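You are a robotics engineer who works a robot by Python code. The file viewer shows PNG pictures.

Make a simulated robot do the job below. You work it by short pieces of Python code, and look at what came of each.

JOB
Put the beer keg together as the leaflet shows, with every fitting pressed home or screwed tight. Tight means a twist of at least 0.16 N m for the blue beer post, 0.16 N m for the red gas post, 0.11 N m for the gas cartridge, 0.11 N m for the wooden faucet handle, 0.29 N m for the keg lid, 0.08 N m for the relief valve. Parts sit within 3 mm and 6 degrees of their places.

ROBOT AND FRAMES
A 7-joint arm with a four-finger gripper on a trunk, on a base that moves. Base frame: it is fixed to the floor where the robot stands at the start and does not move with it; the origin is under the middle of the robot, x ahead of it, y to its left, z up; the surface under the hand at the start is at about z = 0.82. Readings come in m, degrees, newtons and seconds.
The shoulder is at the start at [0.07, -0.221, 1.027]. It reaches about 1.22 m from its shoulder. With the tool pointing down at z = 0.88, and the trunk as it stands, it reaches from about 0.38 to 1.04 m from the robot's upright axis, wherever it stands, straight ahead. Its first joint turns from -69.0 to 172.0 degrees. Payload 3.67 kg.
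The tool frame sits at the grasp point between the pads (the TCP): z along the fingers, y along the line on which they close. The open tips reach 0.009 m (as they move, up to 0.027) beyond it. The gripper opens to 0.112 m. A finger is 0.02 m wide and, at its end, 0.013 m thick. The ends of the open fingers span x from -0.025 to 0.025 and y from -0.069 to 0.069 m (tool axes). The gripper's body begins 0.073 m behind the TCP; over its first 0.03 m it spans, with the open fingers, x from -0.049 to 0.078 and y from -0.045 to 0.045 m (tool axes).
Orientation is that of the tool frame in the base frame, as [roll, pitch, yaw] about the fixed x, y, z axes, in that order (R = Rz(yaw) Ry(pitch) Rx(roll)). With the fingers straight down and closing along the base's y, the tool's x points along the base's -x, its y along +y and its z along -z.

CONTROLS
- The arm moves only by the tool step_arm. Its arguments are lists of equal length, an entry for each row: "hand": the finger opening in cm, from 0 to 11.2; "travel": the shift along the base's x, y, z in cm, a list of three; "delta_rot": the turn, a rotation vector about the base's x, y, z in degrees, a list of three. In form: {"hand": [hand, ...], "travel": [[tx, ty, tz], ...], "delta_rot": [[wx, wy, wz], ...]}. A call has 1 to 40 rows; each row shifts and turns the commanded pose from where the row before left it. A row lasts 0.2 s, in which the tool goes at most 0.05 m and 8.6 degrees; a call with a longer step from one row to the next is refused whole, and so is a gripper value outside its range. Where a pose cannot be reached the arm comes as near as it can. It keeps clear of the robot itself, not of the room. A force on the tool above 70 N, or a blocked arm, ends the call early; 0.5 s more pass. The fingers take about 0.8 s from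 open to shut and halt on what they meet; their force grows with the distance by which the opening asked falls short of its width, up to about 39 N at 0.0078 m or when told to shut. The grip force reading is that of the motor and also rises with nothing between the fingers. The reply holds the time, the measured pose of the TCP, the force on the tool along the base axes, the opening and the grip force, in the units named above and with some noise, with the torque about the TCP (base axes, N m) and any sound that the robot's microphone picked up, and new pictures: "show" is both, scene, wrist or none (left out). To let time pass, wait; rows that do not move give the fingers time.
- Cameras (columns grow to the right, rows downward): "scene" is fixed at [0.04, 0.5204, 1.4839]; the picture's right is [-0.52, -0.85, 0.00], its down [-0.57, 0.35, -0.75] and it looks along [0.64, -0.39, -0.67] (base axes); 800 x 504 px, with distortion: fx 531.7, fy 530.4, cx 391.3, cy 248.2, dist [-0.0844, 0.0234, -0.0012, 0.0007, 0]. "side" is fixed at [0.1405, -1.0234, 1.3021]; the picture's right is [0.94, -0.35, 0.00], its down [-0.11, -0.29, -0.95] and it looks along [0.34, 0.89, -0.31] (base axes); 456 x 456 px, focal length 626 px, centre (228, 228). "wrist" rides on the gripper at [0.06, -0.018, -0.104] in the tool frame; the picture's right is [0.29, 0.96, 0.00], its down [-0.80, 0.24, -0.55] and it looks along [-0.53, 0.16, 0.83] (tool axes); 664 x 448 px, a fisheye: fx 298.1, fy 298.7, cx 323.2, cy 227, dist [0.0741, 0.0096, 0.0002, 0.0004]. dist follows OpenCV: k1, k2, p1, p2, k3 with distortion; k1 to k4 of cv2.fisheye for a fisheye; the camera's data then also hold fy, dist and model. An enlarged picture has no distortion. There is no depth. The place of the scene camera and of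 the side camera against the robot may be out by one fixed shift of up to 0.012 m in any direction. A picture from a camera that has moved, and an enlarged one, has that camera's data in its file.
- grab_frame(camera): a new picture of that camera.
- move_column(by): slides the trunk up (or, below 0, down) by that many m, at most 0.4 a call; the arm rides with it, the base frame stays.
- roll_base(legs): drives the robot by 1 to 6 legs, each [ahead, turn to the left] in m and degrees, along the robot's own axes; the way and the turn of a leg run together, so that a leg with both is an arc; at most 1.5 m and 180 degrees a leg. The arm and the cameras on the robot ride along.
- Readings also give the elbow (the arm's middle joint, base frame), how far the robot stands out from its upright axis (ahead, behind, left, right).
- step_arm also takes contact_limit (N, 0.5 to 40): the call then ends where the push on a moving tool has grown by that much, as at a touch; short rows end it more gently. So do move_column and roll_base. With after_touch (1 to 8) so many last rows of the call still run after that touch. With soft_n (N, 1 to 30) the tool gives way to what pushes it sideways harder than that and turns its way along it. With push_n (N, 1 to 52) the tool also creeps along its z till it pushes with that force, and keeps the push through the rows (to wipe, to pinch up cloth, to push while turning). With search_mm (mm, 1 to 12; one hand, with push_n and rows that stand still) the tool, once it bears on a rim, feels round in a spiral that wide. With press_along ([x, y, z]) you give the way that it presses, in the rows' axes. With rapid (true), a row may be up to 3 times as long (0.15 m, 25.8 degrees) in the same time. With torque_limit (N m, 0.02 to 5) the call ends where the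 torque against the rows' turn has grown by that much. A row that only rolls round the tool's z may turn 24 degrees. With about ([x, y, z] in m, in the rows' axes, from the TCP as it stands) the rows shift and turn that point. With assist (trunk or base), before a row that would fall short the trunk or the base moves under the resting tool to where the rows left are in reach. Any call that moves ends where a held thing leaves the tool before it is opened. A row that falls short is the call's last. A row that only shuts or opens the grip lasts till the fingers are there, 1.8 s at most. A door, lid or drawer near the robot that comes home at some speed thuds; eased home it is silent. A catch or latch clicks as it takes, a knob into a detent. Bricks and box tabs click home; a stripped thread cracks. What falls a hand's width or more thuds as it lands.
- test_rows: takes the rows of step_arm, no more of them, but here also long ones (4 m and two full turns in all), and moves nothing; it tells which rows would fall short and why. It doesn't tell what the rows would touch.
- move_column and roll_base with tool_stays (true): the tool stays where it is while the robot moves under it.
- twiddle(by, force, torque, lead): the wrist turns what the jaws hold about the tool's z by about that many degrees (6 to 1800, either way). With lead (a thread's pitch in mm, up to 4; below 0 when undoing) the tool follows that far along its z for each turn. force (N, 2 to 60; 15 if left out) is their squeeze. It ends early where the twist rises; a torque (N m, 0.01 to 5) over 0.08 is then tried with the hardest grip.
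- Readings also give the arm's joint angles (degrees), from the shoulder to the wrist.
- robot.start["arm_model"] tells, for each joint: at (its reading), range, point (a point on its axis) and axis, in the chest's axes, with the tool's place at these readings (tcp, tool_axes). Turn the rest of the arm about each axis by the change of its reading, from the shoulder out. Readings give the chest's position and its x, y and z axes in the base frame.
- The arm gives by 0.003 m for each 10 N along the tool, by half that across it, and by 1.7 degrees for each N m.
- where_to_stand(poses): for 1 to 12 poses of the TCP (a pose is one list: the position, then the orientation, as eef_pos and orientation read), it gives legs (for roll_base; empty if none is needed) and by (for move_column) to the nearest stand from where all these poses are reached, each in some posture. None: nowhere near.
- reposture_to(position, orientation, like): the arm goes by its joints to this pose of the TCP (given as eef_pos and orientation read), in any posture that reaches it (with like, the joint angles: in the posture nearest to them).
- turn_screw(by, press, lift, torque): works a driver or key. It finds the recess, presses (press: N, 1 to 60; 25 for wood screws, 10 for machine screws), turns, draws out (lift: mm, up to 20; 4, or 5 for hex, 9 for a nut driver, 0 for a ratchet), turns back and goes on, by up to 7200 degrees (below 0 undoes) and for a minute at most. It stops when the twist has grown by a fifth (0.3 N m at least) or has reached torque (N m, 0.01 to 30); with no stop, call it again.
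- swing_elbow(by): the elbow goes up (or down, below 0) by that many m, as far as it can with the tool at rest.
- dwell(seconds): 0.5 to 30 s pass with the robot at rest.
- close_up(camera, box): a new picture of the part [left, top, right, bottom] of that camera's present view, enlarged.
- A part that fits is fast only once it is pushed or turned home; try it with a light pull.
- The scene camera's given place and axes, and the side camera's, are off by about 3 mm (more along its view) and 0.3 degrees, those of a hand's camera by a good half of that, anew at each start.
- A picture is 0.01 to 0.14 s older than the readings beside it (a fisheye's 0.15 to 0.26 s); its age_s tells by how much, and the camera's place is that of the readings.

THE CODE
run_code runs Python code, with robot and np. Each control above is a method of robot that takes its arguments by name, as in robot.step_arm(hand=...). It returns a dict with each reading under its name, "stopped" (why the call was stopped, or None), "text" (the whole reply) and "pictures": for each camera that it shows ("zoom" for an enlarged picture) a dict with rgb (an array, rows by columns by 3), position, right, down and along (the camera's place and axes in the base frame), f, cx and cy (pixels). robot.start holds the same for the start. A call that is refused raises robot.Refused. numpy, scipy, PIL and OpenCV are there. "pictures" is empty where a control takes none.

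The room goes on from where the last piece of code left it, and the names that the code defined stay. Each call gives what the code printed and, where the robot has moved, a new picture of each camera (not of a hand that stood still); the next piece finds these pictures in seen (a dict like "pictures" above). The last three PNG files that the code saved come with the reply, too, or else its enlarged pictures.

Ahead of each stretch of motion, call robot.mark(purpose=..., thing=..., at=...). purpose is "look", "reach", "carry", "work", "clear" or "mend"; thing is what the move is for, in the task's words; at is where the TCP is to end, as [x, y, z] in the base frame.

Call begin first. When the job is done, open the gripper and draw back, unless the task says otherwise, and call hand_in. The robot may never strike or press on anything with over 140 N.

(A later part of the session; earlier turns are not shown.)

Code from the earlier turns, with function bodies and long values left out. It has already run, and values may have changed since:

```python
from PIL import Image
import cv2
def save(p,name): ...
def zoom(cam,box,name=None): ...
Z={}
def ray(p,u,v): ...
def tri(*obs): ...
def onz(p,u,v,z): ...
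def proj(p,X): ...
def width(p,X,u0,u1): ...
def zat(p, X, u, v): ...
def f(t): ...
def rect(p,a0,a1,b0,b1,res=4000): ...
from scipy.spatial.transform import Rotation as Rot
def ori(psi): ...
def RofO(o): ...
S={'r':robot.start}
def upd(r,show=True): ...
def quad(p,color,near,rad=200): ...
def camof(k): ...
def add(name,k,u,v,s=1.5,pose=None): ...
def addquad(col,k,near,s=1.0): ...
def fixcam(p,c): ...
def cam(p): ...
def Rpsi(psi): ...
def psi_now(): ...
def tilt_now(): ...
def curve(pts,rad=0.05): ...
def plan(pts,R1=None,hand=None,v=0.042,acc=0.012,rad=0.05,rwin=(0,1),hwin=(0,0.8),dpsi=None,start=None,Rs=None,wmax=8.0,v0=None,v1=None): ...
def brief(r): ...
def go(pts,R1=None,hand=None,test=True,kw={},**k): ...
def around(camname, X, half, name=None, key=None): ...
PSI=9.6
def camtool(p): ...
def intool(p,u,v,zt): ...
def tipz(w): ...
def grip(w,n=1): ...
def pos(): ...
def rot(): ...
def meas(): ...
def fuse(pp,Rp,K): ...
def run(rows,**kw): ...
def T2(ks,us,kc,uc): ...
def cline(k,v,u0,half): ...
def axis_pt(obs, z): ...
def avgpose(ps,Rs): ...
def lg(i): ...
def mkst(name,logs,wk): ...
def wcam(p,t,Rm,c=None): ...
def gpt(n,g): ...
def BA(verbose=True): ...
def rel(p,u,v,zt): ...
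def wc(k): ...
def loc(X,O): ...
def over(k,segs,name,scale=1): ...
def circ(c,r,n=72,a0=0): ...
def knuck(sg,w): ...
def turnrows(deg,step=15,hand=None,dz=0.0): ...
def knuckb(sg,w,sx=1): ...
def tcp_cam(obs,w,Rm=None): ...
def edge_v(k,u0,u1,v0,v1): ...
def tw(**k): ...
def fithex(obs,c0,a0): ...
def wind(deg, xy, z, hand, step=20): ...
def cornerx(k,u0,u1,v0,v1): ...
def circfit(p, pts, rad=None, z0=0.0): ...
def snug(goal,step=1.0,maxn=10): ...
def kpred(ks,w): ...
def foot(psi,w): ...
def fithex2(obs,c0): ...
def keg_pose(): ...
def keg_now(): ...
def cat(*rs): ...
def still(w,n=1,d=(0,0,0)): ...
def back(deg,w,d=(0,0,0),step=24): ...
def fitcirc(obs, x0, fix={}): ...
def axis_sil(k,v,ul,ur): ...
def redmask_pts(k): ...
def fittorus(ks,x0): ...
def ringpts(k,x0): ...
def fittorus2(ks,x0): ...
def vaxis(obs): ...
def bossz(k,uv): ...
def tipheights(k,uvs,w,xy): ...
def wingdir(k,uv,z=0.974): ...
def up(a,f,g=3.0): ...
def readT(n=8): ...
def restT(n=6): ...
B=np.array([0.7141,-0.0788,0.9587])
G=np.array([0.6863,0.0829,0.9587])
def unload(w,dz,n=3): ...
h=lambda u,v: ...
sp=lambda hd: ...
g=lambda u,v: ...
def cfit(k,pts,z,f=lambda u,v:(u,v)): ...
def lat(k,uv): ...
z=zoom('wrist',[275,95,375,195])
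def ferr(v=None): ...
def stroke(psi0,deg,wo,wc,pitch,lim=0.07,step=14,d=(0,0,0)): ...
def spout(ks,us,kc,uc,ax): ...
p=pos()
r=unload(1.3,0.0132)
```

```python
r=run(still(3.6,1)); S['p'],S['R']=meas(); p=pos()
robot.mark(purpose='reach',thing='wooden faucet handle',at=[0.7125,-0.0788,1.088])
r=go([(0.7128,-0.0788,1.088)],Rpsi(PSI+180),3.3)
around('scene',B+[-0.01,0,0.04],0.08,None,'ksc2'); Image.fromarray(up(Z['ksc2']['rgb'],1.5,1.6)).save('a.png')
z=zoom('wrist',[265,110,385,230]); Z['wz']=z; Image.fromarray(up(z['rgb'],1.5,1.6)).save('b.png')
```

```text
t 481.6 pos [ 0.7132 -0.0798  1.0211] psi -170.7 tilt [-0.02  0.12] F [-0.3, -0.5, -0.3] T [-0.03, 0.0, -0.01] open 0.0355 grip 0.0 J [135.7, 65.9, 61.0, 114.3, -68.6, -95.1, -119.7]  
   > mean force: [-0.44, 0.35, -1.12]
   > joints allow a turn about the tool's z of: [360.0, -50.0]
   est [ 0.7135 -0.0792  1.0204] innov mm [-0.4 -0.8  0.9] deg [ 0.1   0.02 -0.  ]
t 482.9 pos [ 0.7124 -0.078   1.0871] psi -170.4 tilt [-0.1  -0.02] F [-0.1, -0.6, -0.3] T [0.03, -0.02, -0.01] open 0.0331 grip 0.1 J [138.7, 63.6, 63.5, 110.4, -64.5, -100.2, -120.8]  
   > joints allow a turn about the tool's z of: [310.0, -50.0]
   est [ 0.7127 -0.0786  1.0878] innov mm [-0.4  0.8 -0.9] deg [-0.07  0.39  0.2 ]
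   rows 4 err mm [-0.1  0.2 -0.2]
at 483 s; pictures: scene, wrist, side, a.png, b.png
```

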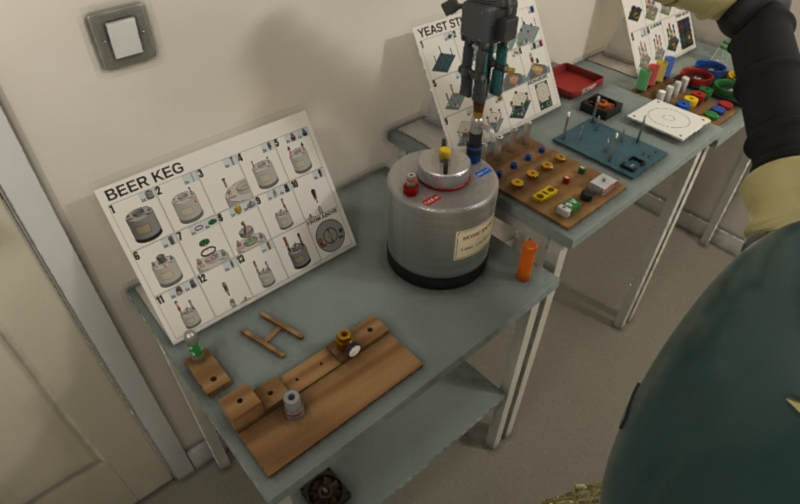

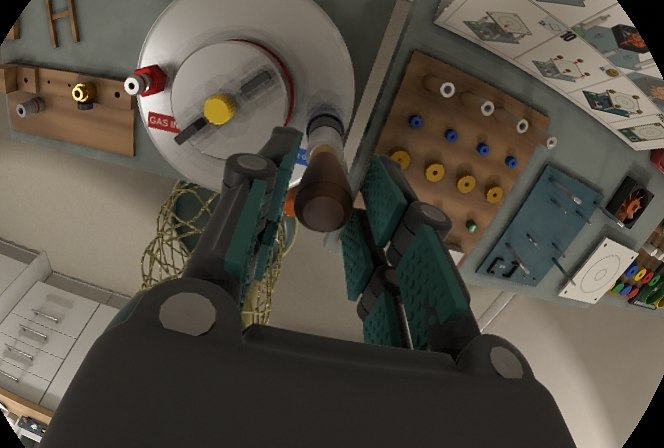

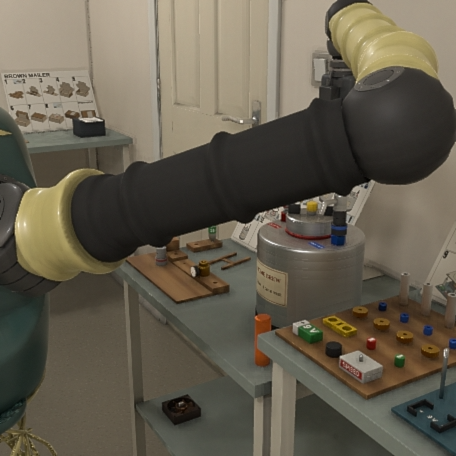

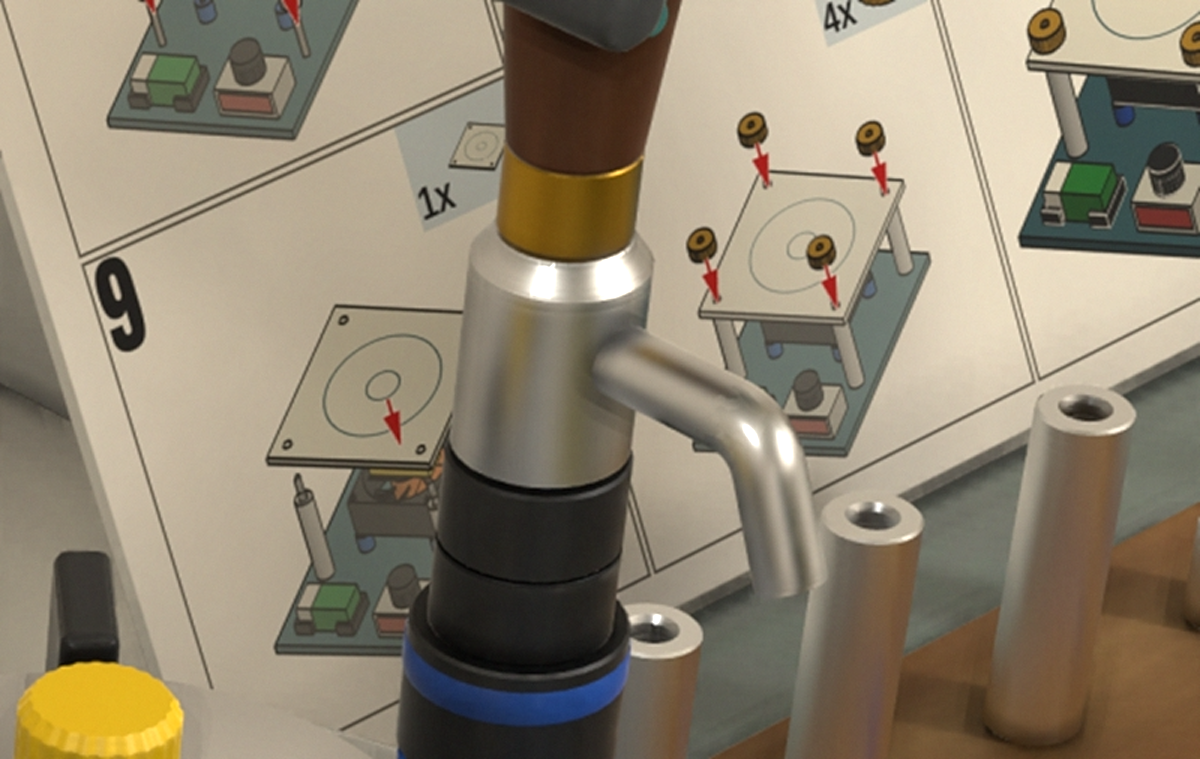

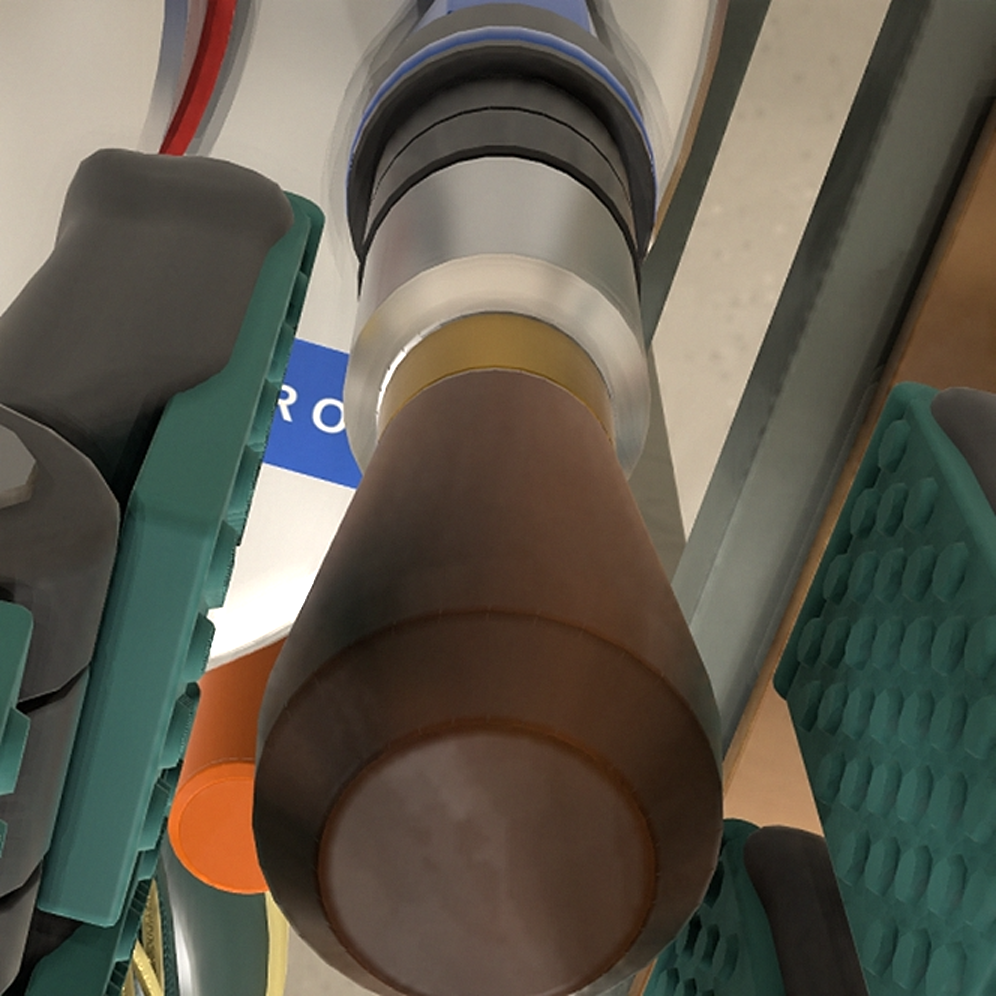

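```python
robot.mark(purpose='work',thing='wooden faucet handle',at=[0.7127,-0.0786,1.088])
r=run(cat(still(1.8,1),still(1.8,3)))
```

```text
t 484.0 pos [ 0.7127 -0.0772  1.0863] psi -170.3 tilt [-0.07 -0.06] F [0.5, -0.6, 1.6] T [-0.02, -0.04, 0.0] open 0.0243 grip 22.2 J [138.8, 63.6, 63.5, 110.6, -64.7, -100.1, -120.7]  
   > mean force: [0.66, 0.03, 1.02]
   > joints allow a turn about the tool's z of: [310.0, -50.0]
   est [ 0.7127 -0.0783  1.0874] innov mm [ 0.   1.4 -1.5] deg [-0.18 -0.13  0.15]
at 484 s; pictures: scene, wrist, side
```

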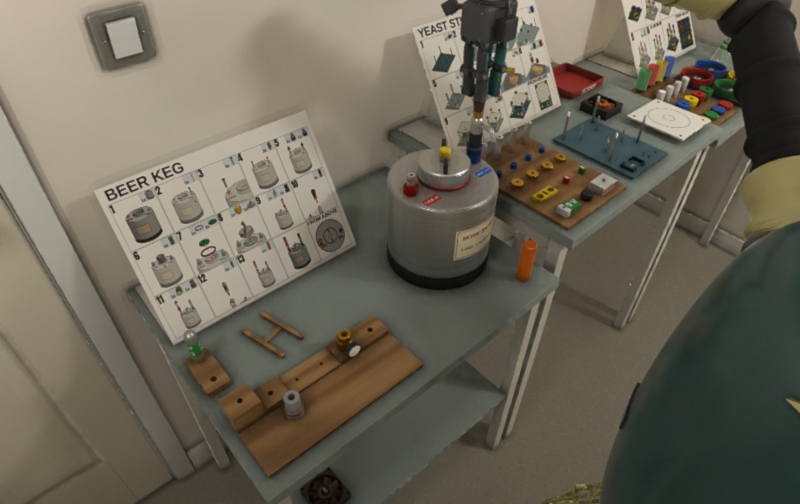

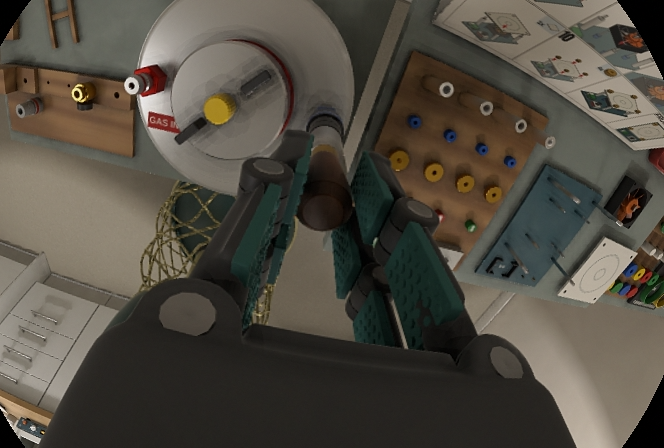

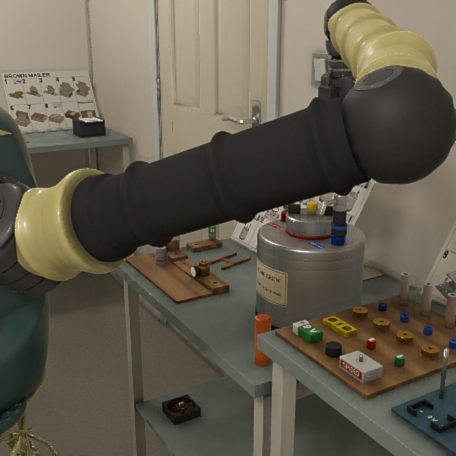

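```python
def patch(X,half=0.03):
    return cv2.cvtColor(around('scene',X,half)['rgb'].astype('uint8'),cv2.COLOR_RGB2GRAY).astype('float32')
def creep(goal,step,maxn,X=None,hard=0.2,k=5):
    T=[]; ref=None
    if X is not None: ref=patch(X); Hh,Ww=ref.shape; tpl=ref[Hh//2-60:Hh//2+60,Ww//2-60:Ww//2+60]
    for i in range(maxn):
        r=upd(robot.step_arm(**turnrows(step,step)),False); S['R']=Rot.from_euler('z',-step,degrees=True)*S['R']
        T.append(r['torque'][2]); ex_=[l for l in r['text'].split('\n') if 'hear' in l or 'stopped' in l]
        sh=None
        if X is not None:
            m=cv2.matchTemplate(patch(X),tpl,cv2.TM_CCOEFF_NORMED); j=np.unravel_index(m.argmax(),m.shape); sh=(int(j[1]-(Ww//2-60)),int(j[0]-(Hh//2-60)))
        print(i,'T',r['torque'],'F',r['wrist_force'],'mean',round(np.mean(T[-k:]),3),sh,ex_)
        if ex_ or T[-1]>=hard or (len(T)>=k and np.mean(T[-k:])>=goal): break
    return T
SP=np.array([0.675,-0.085,0.995])
TH=creep(0.13,0.4,14,SP)
```

```text
0 T [0.05, 0.08, 0.15] F [-0.2, 0.8, 1.1] mean 0.15 (0, 0) []
1 T [-0.04, -0.01, 0.04] F [-0.4, -0.3, -0.1] mean 0.095 (-1, 0) ['heard: pop']
at 485 s; pictures: scene, wrist, side, 979_zoom.png, 982_zoom.png, 985_zoom.png
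```

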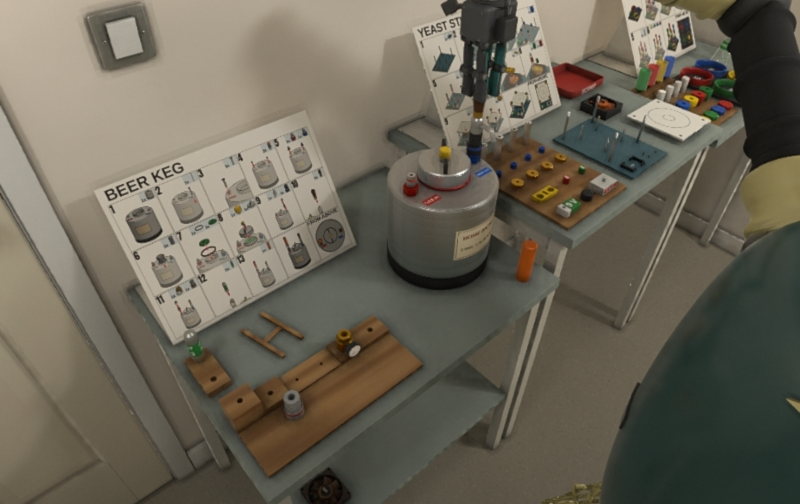

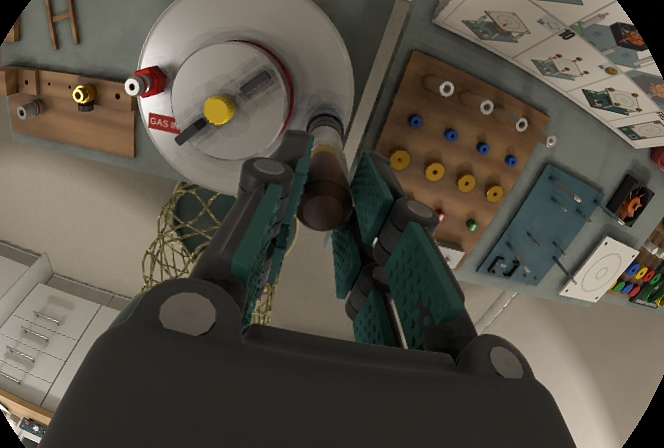

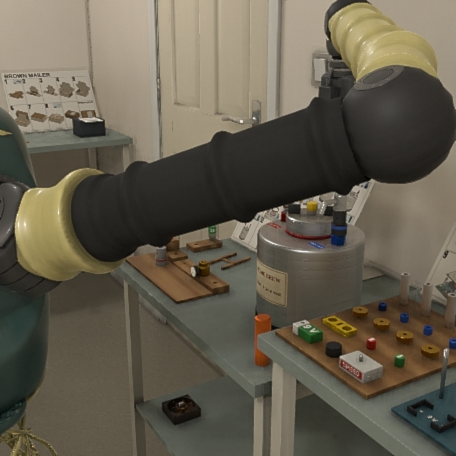

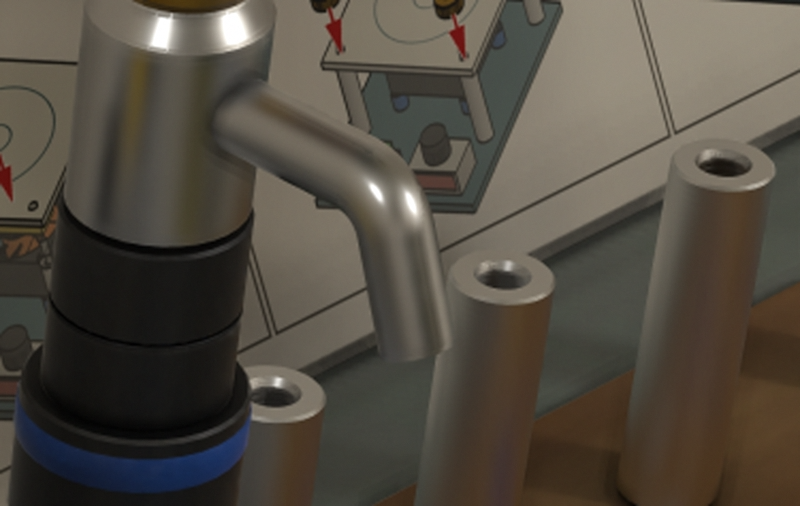

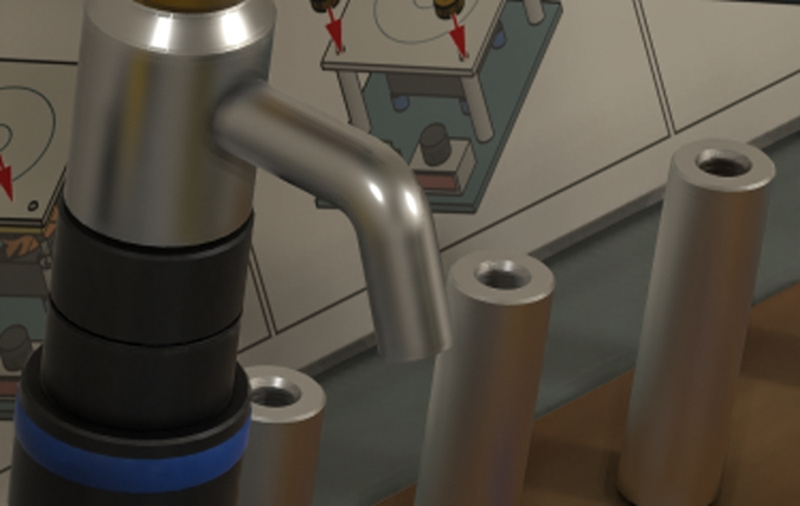

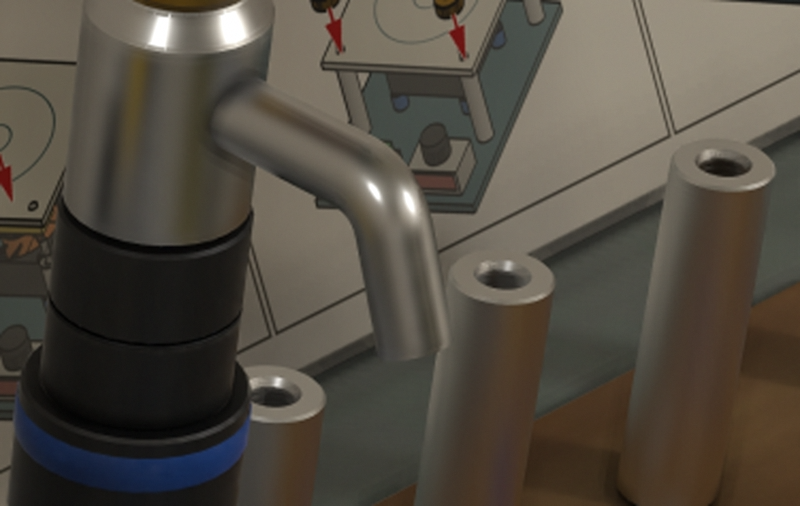

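```python
robot.mark(purpose='mend',thing='faucet',at=[0.713,-0.0788,1.021])
r=run(still(3.6,1))
r=go([(0.7128,-0.0790,1.0212)],Rpsi(PSI+180),3.6,v=0.025)
r=run(still(1.4,1))
r=run(still(1.4,2,(0,0,-0.004)))
```

```text
t 485.9 pos [ 0.7129 -0.0787  1.0876] psi -171.1 tilt [-0.12 -0.06] F [-0.9, -0.5, -0.6] T [0.02, 0.01, 0.02] open 0.0355 grip 0.1 J [138.9, 63.6, 63.4, 110.4, -64.5, -100.0, -120.0]  
   > mean force: [0.0, 0.07, -0.79]
   > joints allow a turn about the tool's z of: [310.0, -50.0]
   est [ 0.7127 -0.0784  1.0875] innov mm [ 0.2 -0.5  0.2] deg [0.01 0.23 0.11]
t 487.1 pos [ 0.7123 -0.0775  1.022 ] psi -170.4 tilt [-0.02 -0.  ] F [0.0, -0.4, 0.3] T [0.0, 0.01, 0.0] open 0.0355 grip 0.0 J [136.2, 65.4, 60.2, 114.3, -68.3, -95.0, -119.7]  
   > joints allow a turn about the tool's z of: [360.0, -50.0]
   est [ 0.7127 -0.0786  1.0214] innov mm [-0.5  1.5  0.8] deg [-0.02  0.1  -0.1 ]
   rows 4 err mm [-0.1  0.4  0.2]
t 487.8 pos [ 0.7133 -0.0779  1.0219] psi -170.5 tilt [-0.06 -0.04] F [-0.1, -3.4, 2.3] T [-0.15, -0.02, -0.03] open 0.0217 grip 30.4 J [136.3, 65.4, 60.2, 114.3, -68.2, -95.1, -119.7]  
   > mean force: [-0.45, -0.91, 0.28]
   > joints allow a turn about the tool's z of: [360.0, -50.0]
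   > heard: snap
   est [ 0.7128 -0.0784  1.0215] innov mm [0.6 0.7 0.5] deg [-0.13  0.16 -0.17]
t 488.4 pos [ 0.7131 -0.0778  1.0219] psi -170.5 tilt [-0.08 -0.11] F [0.7, -3.8, 8.8] T [-0.19, -0.04, -0.04] open 0.0217 grip 30.8 J [136.3, 65.4, 60.1, 114.3, -68.4, -95.1, -119.7]  
   > joints allow a turn about the tool's z of: [360.0, -50.0]
   est [ 0.7129 -0.0783  1.0219] innov mm [0.3 0.6 4.4] deg [-0.29  0.08 -0.13]
at 488 s; pictures: scene, wrist, side
```

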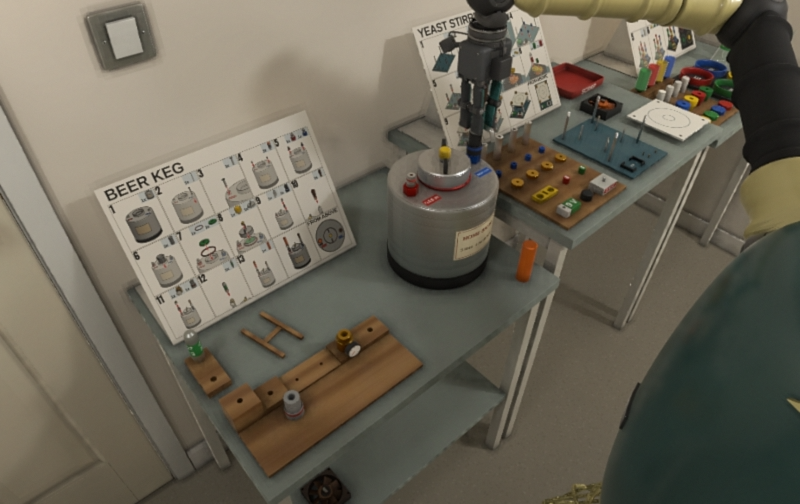

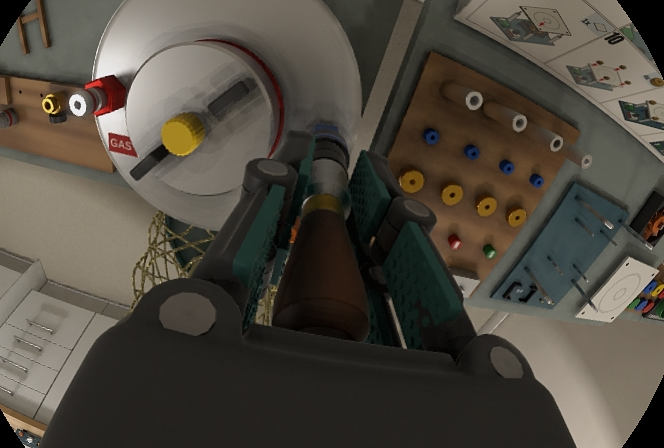

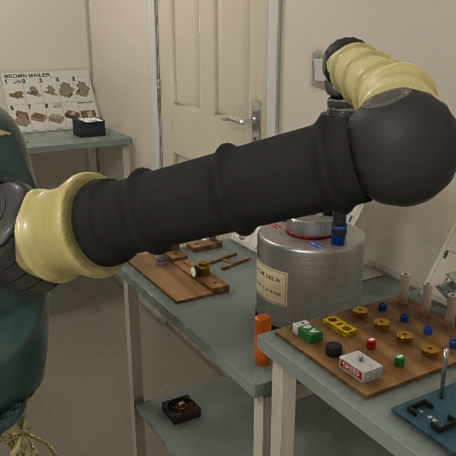

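```python
p=pos(); r=upd(robot.step_arm(**cat(still(1.4,2,(0,-0.0005,0.0056)),still(1.4,2))),False); brief(r); S['p']=p+[0,-0.0003,0.001]
```

```text
t 489.3 pos [ 0.7133 -0.0781  1.0219] psi -170.5 tilt [-0.08 -0.11] F [0.6, 0.8, -4.0] T [0.04, -0.03, 0.0] open 0.0217 grip 30.1 J [136.4, 65.5, 60.1, 114.3, -68.2, -95.1, -119.8]  
   > mean force: [-0.39, 0.35, -2.22]
   > joints allow a turn about the tool's z of: [360.0, -50.0]
at 489 s; pictures: scene, wrist, side
```

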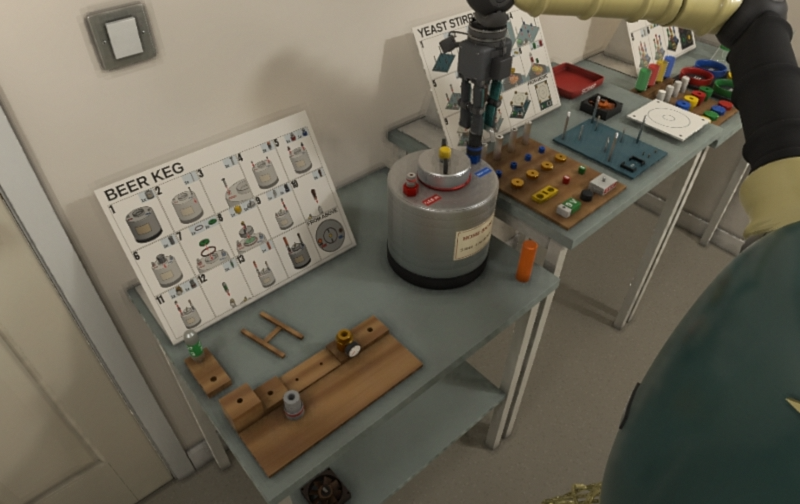

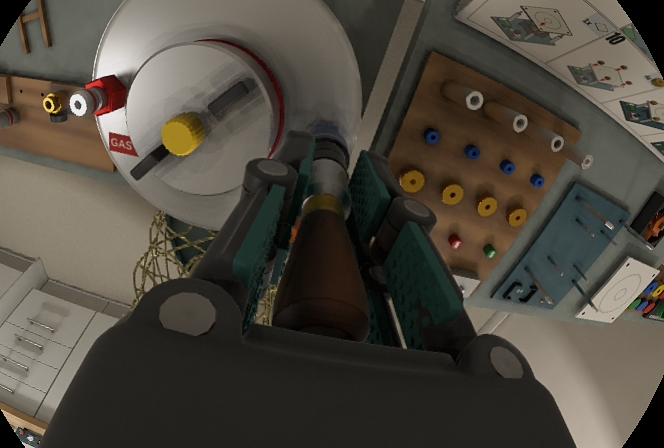

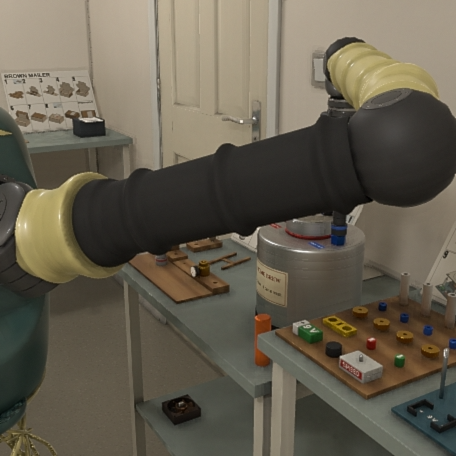

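```python
robot.mark(purpose='clear',thing='faucet',at=[0.713,-0.0786,1.13])
r=run(still(3.8,1)); p=pos()
robot.mark(purpose='reach',thing='grey gas coupler',at=[0.5018,0.4153,0.776])
r=go([(p[0],p[1],1.175),(0.58,0.15,1.12),(0.5018,0.4153,0.95),(0.5018,0.4153,0.812)],Rpsi(PSI),3.8,dpsi=PSI-(psi_now()%360),rwin=(0.06,0.8))
print(S['r']['elbow'])
around('scene',(0.5018,0.4153,0.785),0.085,'a.png','sc'); around('side',(0.5018,0.4153,0.785),0.065,'b.png','sd')
Z['w']=robot.grab_frame(camera='wrist')['pictures']['wrist']
kpred(['sc','sd'],0.038)
```

```text
t 490.3 pos [ 0.7116 -0.0792  1.0228] psi -170.5 tilt [-0.12 -0.07] F [-0.2, 0.1, -0.1] T [-0.03, -0.01, 0.02] open 0.0374 grip 0.1 J [136.5, 65.5, 60.1, 114.3, -68.2, -95.0, -119.8]  
   > mean force: [0.42, 0.29, -0.72]
   > joints allow a turn about the tool's z of: [360.0, -50.0]
   est [ 0.7126 -0.0787  1.0229] innov mm [-1.3 -0.6 -0.1] deg [ 0.17  0.13 -0.1 ]
t 497.2 pos [0.5012 0.4154 0.8125] psi 9.8 tilt [-0.01  0.04] F [-0.9, 0.0, -0.6] T [-0.01, 0.0, 0.03] open 0.0374 grip 0.0 J [136.5, -9.3, 38.6, 102.9, -31.1, -40.8, 74.3]  
   > joints allow a turn about the tool's z of: [30.0, -270.0]
   est [0.5015 0.4153 0.8122] innov mm [-0.6  0.1  0.5] deg [0.1  0.02 0.5 ]
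   rows 32 err mm [-0.3  0.   0.2]
[0.45, 0.0809, 1.3769]
sc {(1, 1): [302.0, 287.0], (1, -1): [166.0, 117.0], (-1, 1): [579.0, 102.0], (-1, -1): [438.0, -55.0]}
sd {(1, 1): [91.0, 46.0], (1, -1): [253.0, 20.0], (-1, 1): [184.0, 107.0], (-1, -1): [351.0, 79.0]}
at 497 s; pictures: scene, wrist, side, a.png, b.png
```

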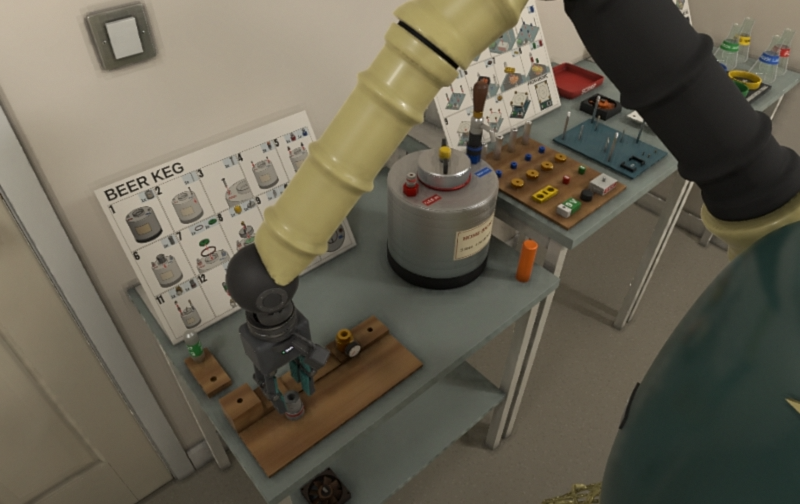

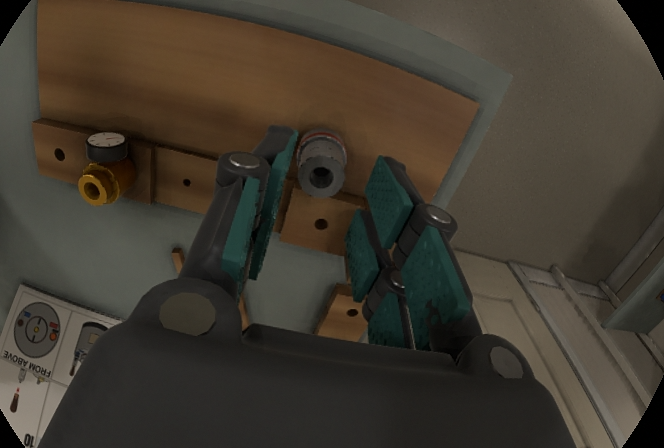

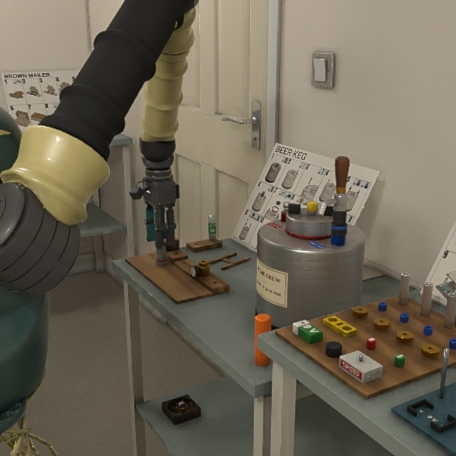

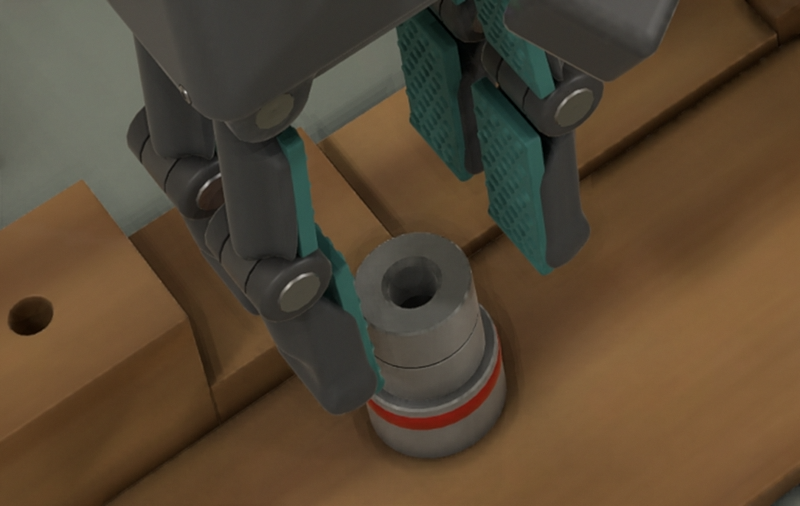

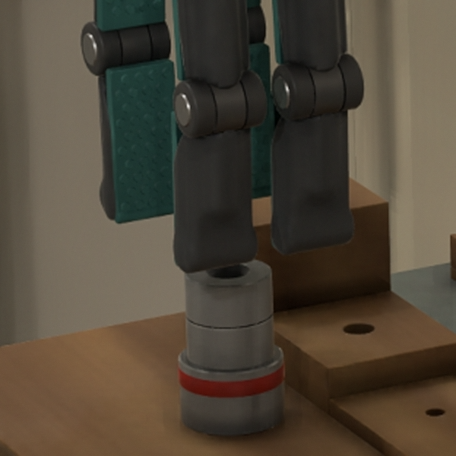

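```python
t,e=tcp_cam([('sc',1,(299,291)),('sc',-1,(574,106)),('sd',1,(89,49)),('sd',-1,(182,109))],0.0374); print(t,e,(t-pos())*1000)
d=np.array([0.5018,0.4153,0.7755])-t; print(d*1000); assert np.abs(d[:2]).max()<0.004
r=go([pos()+[d[0],d[1],-0.012],pos()+d],Rpsi(PSI),3.3,rad=0.01)
r=run(still(1.6,1))
around('scene',(0.5018,0.4153,0.76),0.085,'a.png','sc'); around('side',(0.5018,0.4153,0.76),0.055,'b.png','sd')
keg_now()
```

```text
[0.5014 0.4162 0.8115] [ 0.5 -0.4 -0.1  1.4  1.1 -0.6  0.1 -0.4] [-0.0877  0.8888 -0.7089]
[  0.3588  -0.9348 -36.015 ]
t 498.2 pos [0.5001 0.4156 0.7766] psi 9.5 tilt [-0.03  0.02] F [-0.2, 0.5, -1.2] T [-0.03, 0.0, 0.0] open 0.0326 grip 0.0 J [134.3, -11.3, 36.7, 102.9, -31.2, -37.6, 75.0]  
   > joints allow a turn about the tool's z of: [30.0, -270.0]
   est [0.5014 0.4147 0.7763] innov mm [-1.8  1.2  0.4] deg [ 0.08  0.12 -0.2 ]
   rows 3 err mm [-0.4  0.3  0.1]
t 500.0 pos [0.5012 0.415  0.7763] psi 9.5 tilt [-0.05  0.04] F [-0.2, -0.4, 0.5] T [-0.04, 0.02, 0.01] open 0.0224 grip 22.8 J [134.4, -11.1, 36.6, 103.0, -31.2, -37.6, 74.9]  
   > mean force: [-0.26, 0.17, 0.43]
   > joints allow a turn about the tool's z of: [30.0, -270.0]
   est [0.5014 0.4148 0.7763] innov mm [-0.2  0.3 -0. ] deg [ 0.06  0.09 -0.15]
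keg turned 0.01 beer [ 0.714  -0.0788  0.9336] gas [0.6863 0.0829 0.9332]
at 500 s; pictures: scene, wrist, side, a.png, b.png
```

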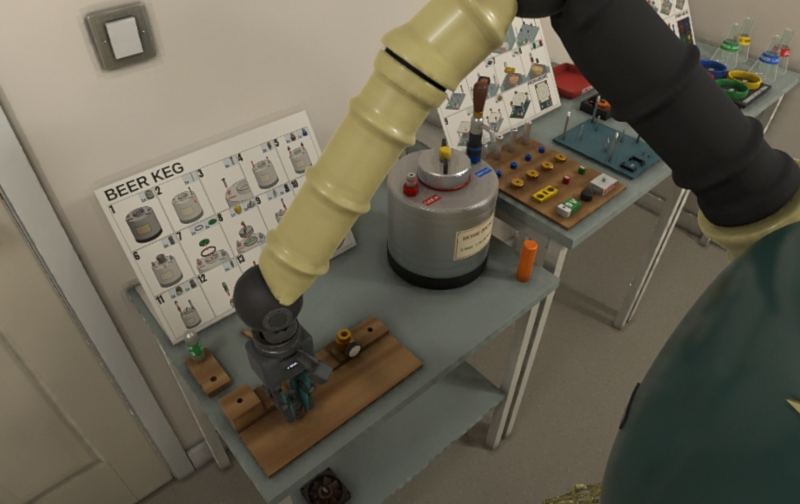

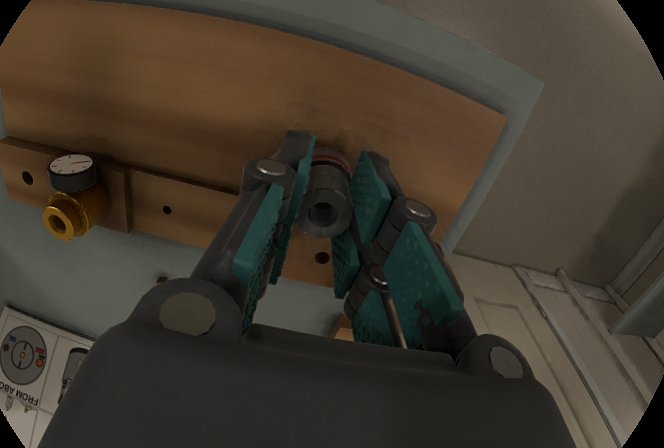

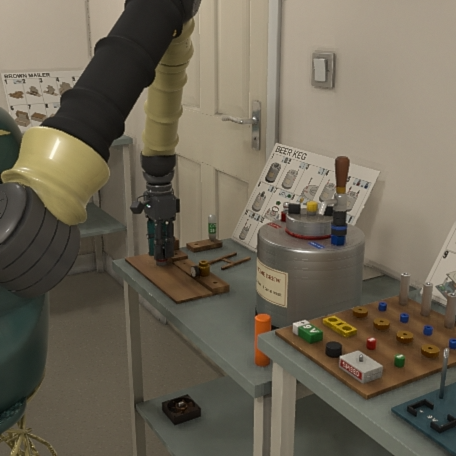

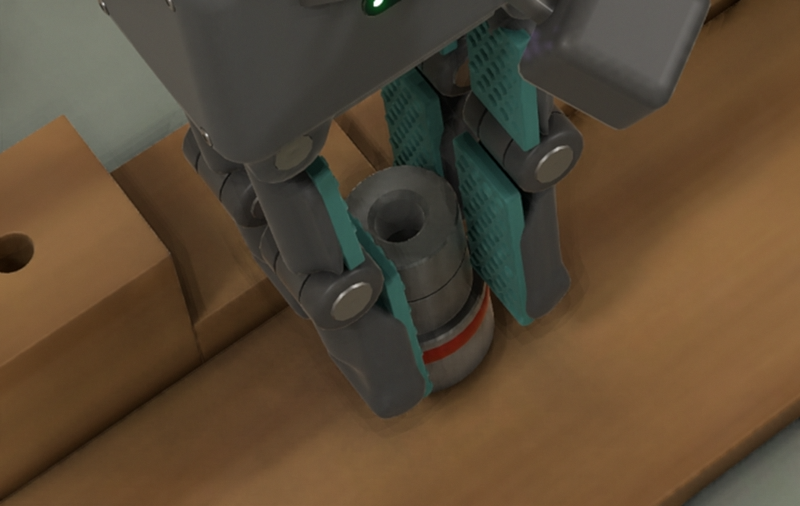

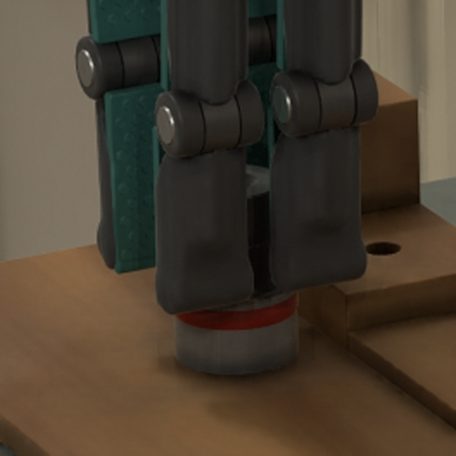

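```python
robot.mark(purpose='carry',thing='grey gas coupler',at=[0.6863,0.0829,0.987])
p=pos()
r=go([(p[0],p[1],0.92),(0.63,0.19,1.05),(G[0]-0.0004,G[1],1.06),(G[0]-0.0004,G[1],1.017)],Rpsi(PSI))
print(S['r']['elbow'])
around('scene',G+[0,0,0.015],0.06,None,'sc'); around('side',G+[0,0,0.015],0.045,None,'sd')
Image.fromarray(up(Z['sd']['rgb'],2,1.6)).save('b.png'); Image.fromarray(up(Z['sc']['rgb'],1.5,1.6)).save('a.png')
```

```text
t 504.0 pos [0.6868 0.0827 1.0167] psi 9.5 tilt [-0.05  0.04] F [-0.1, -0.2, 0.3] T [-0.03, 0.01, 0.0] open 0.0224 grip 23.0 J [156.0, 28.1, 25.3, 111.3, -39.4, -62.3, 51.4]  
   > joints allow a turn about the tool's z of: [170.0, -240.0]
   est [0.6863 0.0828 1.0169] innov mm [ 0.9 -0.2 -0.3] deg [ 0.08  0.11 -0.2 ]
   rows 17 err mm [ 0.4 -0.1 -0.1]
[0.453, -0.2888, 1.4367]
at 504 s; pictures: scene, wrist, side, b.png, a.png
```

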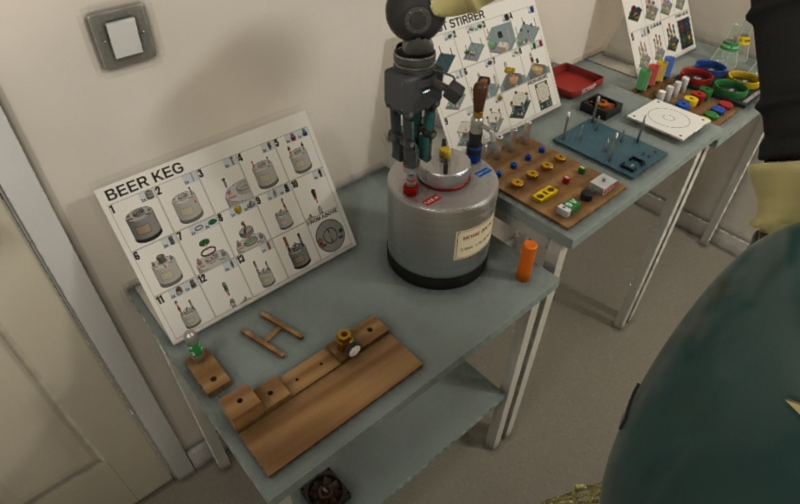

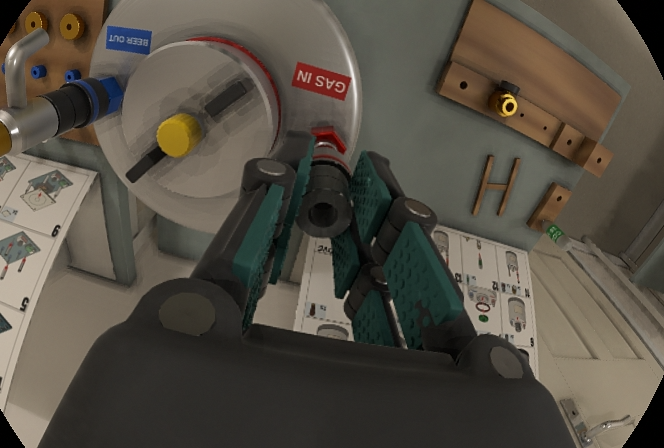

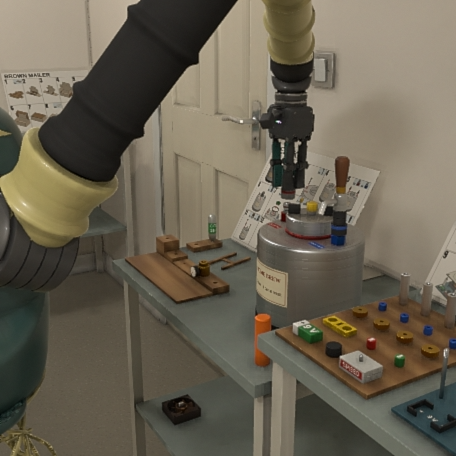

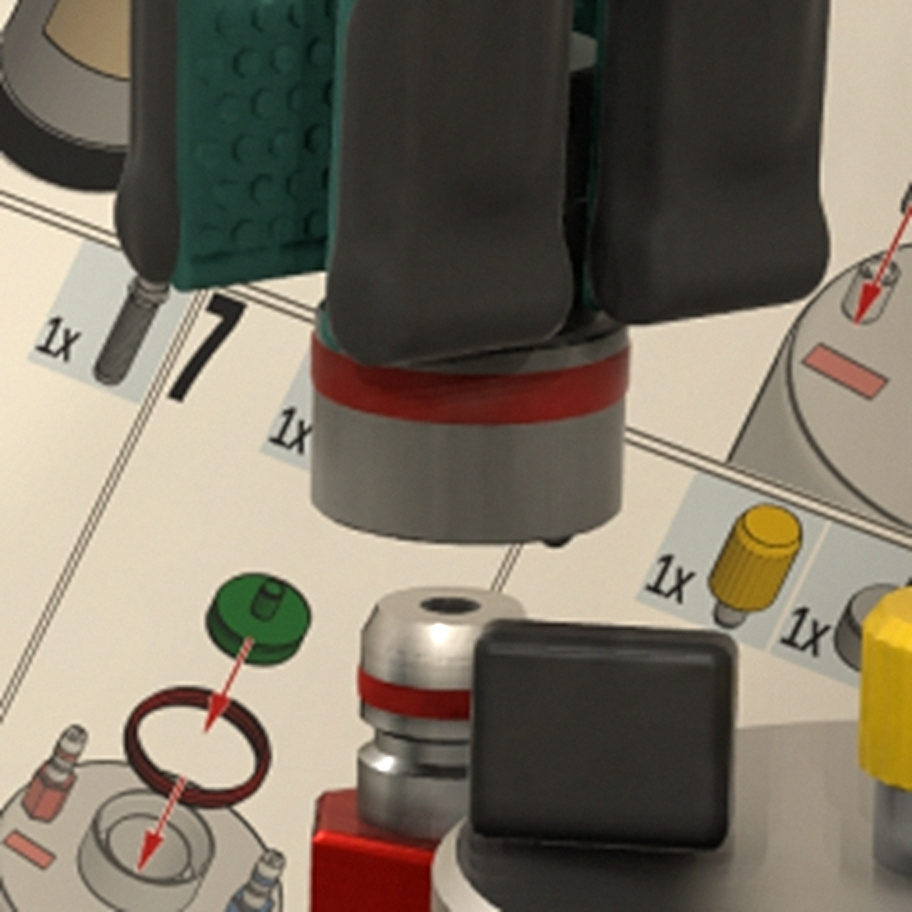

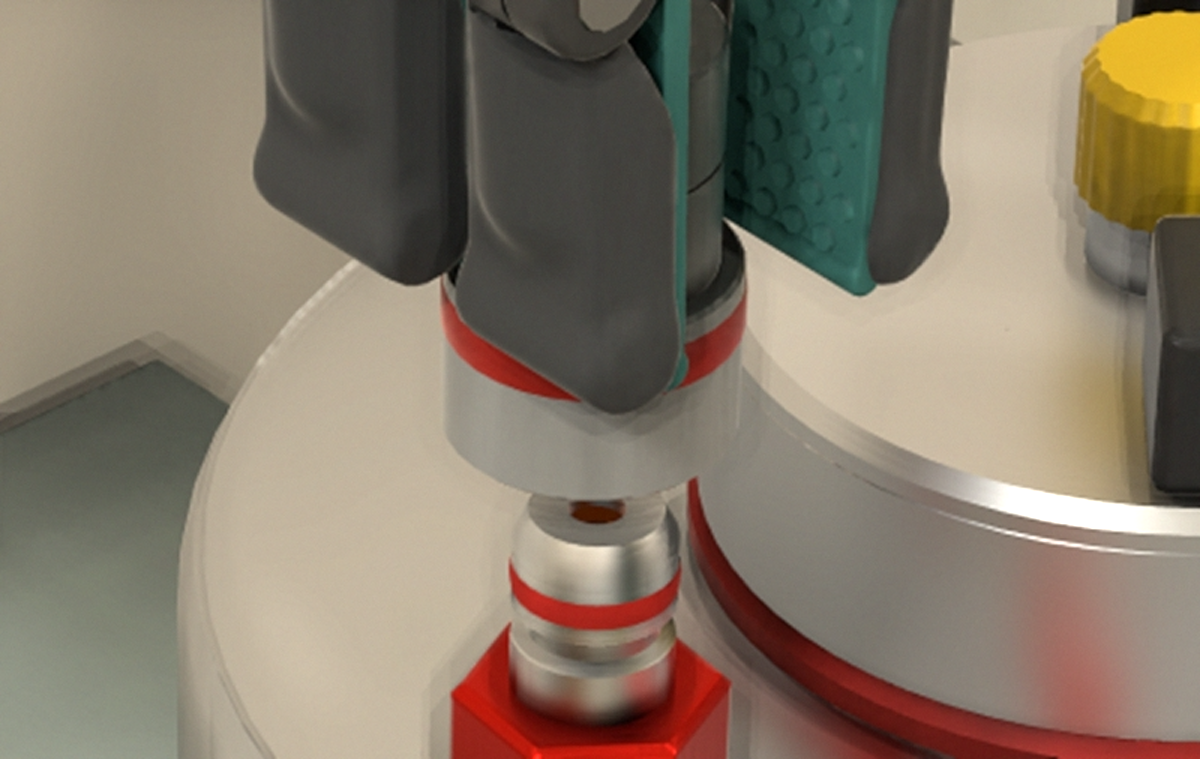

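```python
c=vaxis([('sd',h(0,490)[1],h(311,0)[0],h(622,0)[0]),('sc',g(0,410)[1],g(446,0)[0],g(740,0)[0])])
q=vaxis([('sd',h(0,605)[1],h(420,0)[0],h(480,0)[0]),('sc',g(0,570)[1],g(509,0)[0],g(682,0)[0])]); print(c,q,(q-c)*1000)
X=np.r_[c,0.97]; dn=(cam('sd')['position']-X)[:2]; dn/=np.linalg.norm(dn)
zb=zat(cam('sd'),X+np.r_[dn*0.0147,0],*h(467,543)); print('bottom',zb)
d=q-c; assert np.abs(d).max()<0.004
z0=pos()[2]
rows=cat(still(1.5,2,(d[0],d[1],-0.006)),still(1.5,6,(0,0,-0.022)))
r=run(rows,contact_limit=6); print('down',(z0-pos()[2])*1000)
around('side',G+[0,0,0.0],0.045,None,'sd'); Image.fromarray(up(Z['sd']['rgb'],2,1.6)).save('b.png')
```

```text
[0.6876 0.0829] [0.6863 0.0829] [-1.3668 -0.0007]
bottom 0.9690005851482306
t 506.0 pos [0.6851 0.0819 0.9968] psi 9.5 tilt [0.04 0.18] F [-0.8, 1.0, -4.9] T [0.06, 0.03, -0.02] open 0.0224 grip 30.8 J [154.8, 28.2, 24.9, 112.6, -40.8, -60.1, 52.5] STOP stopped in row 8: the force on the tool changed by as much as was asked; the commanded pose now lies on the row's line, as far along as the tool got
   > joints allow a turn about the tool's z of: [170.0, -240.0]
   > stopped in row 8: the force on the tool changed by as much as was asked; the commanded pose now lies on the row's line, as far along as the tool got
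   est [0.6851 0.0821 0.9968] innov mm [ 0.2 -0.9  7.9] deg [ 0.18 -0.12 -0.01]
down 20.06555343749994
at 506 s; pictures: scene, wrist, side, b.png
```

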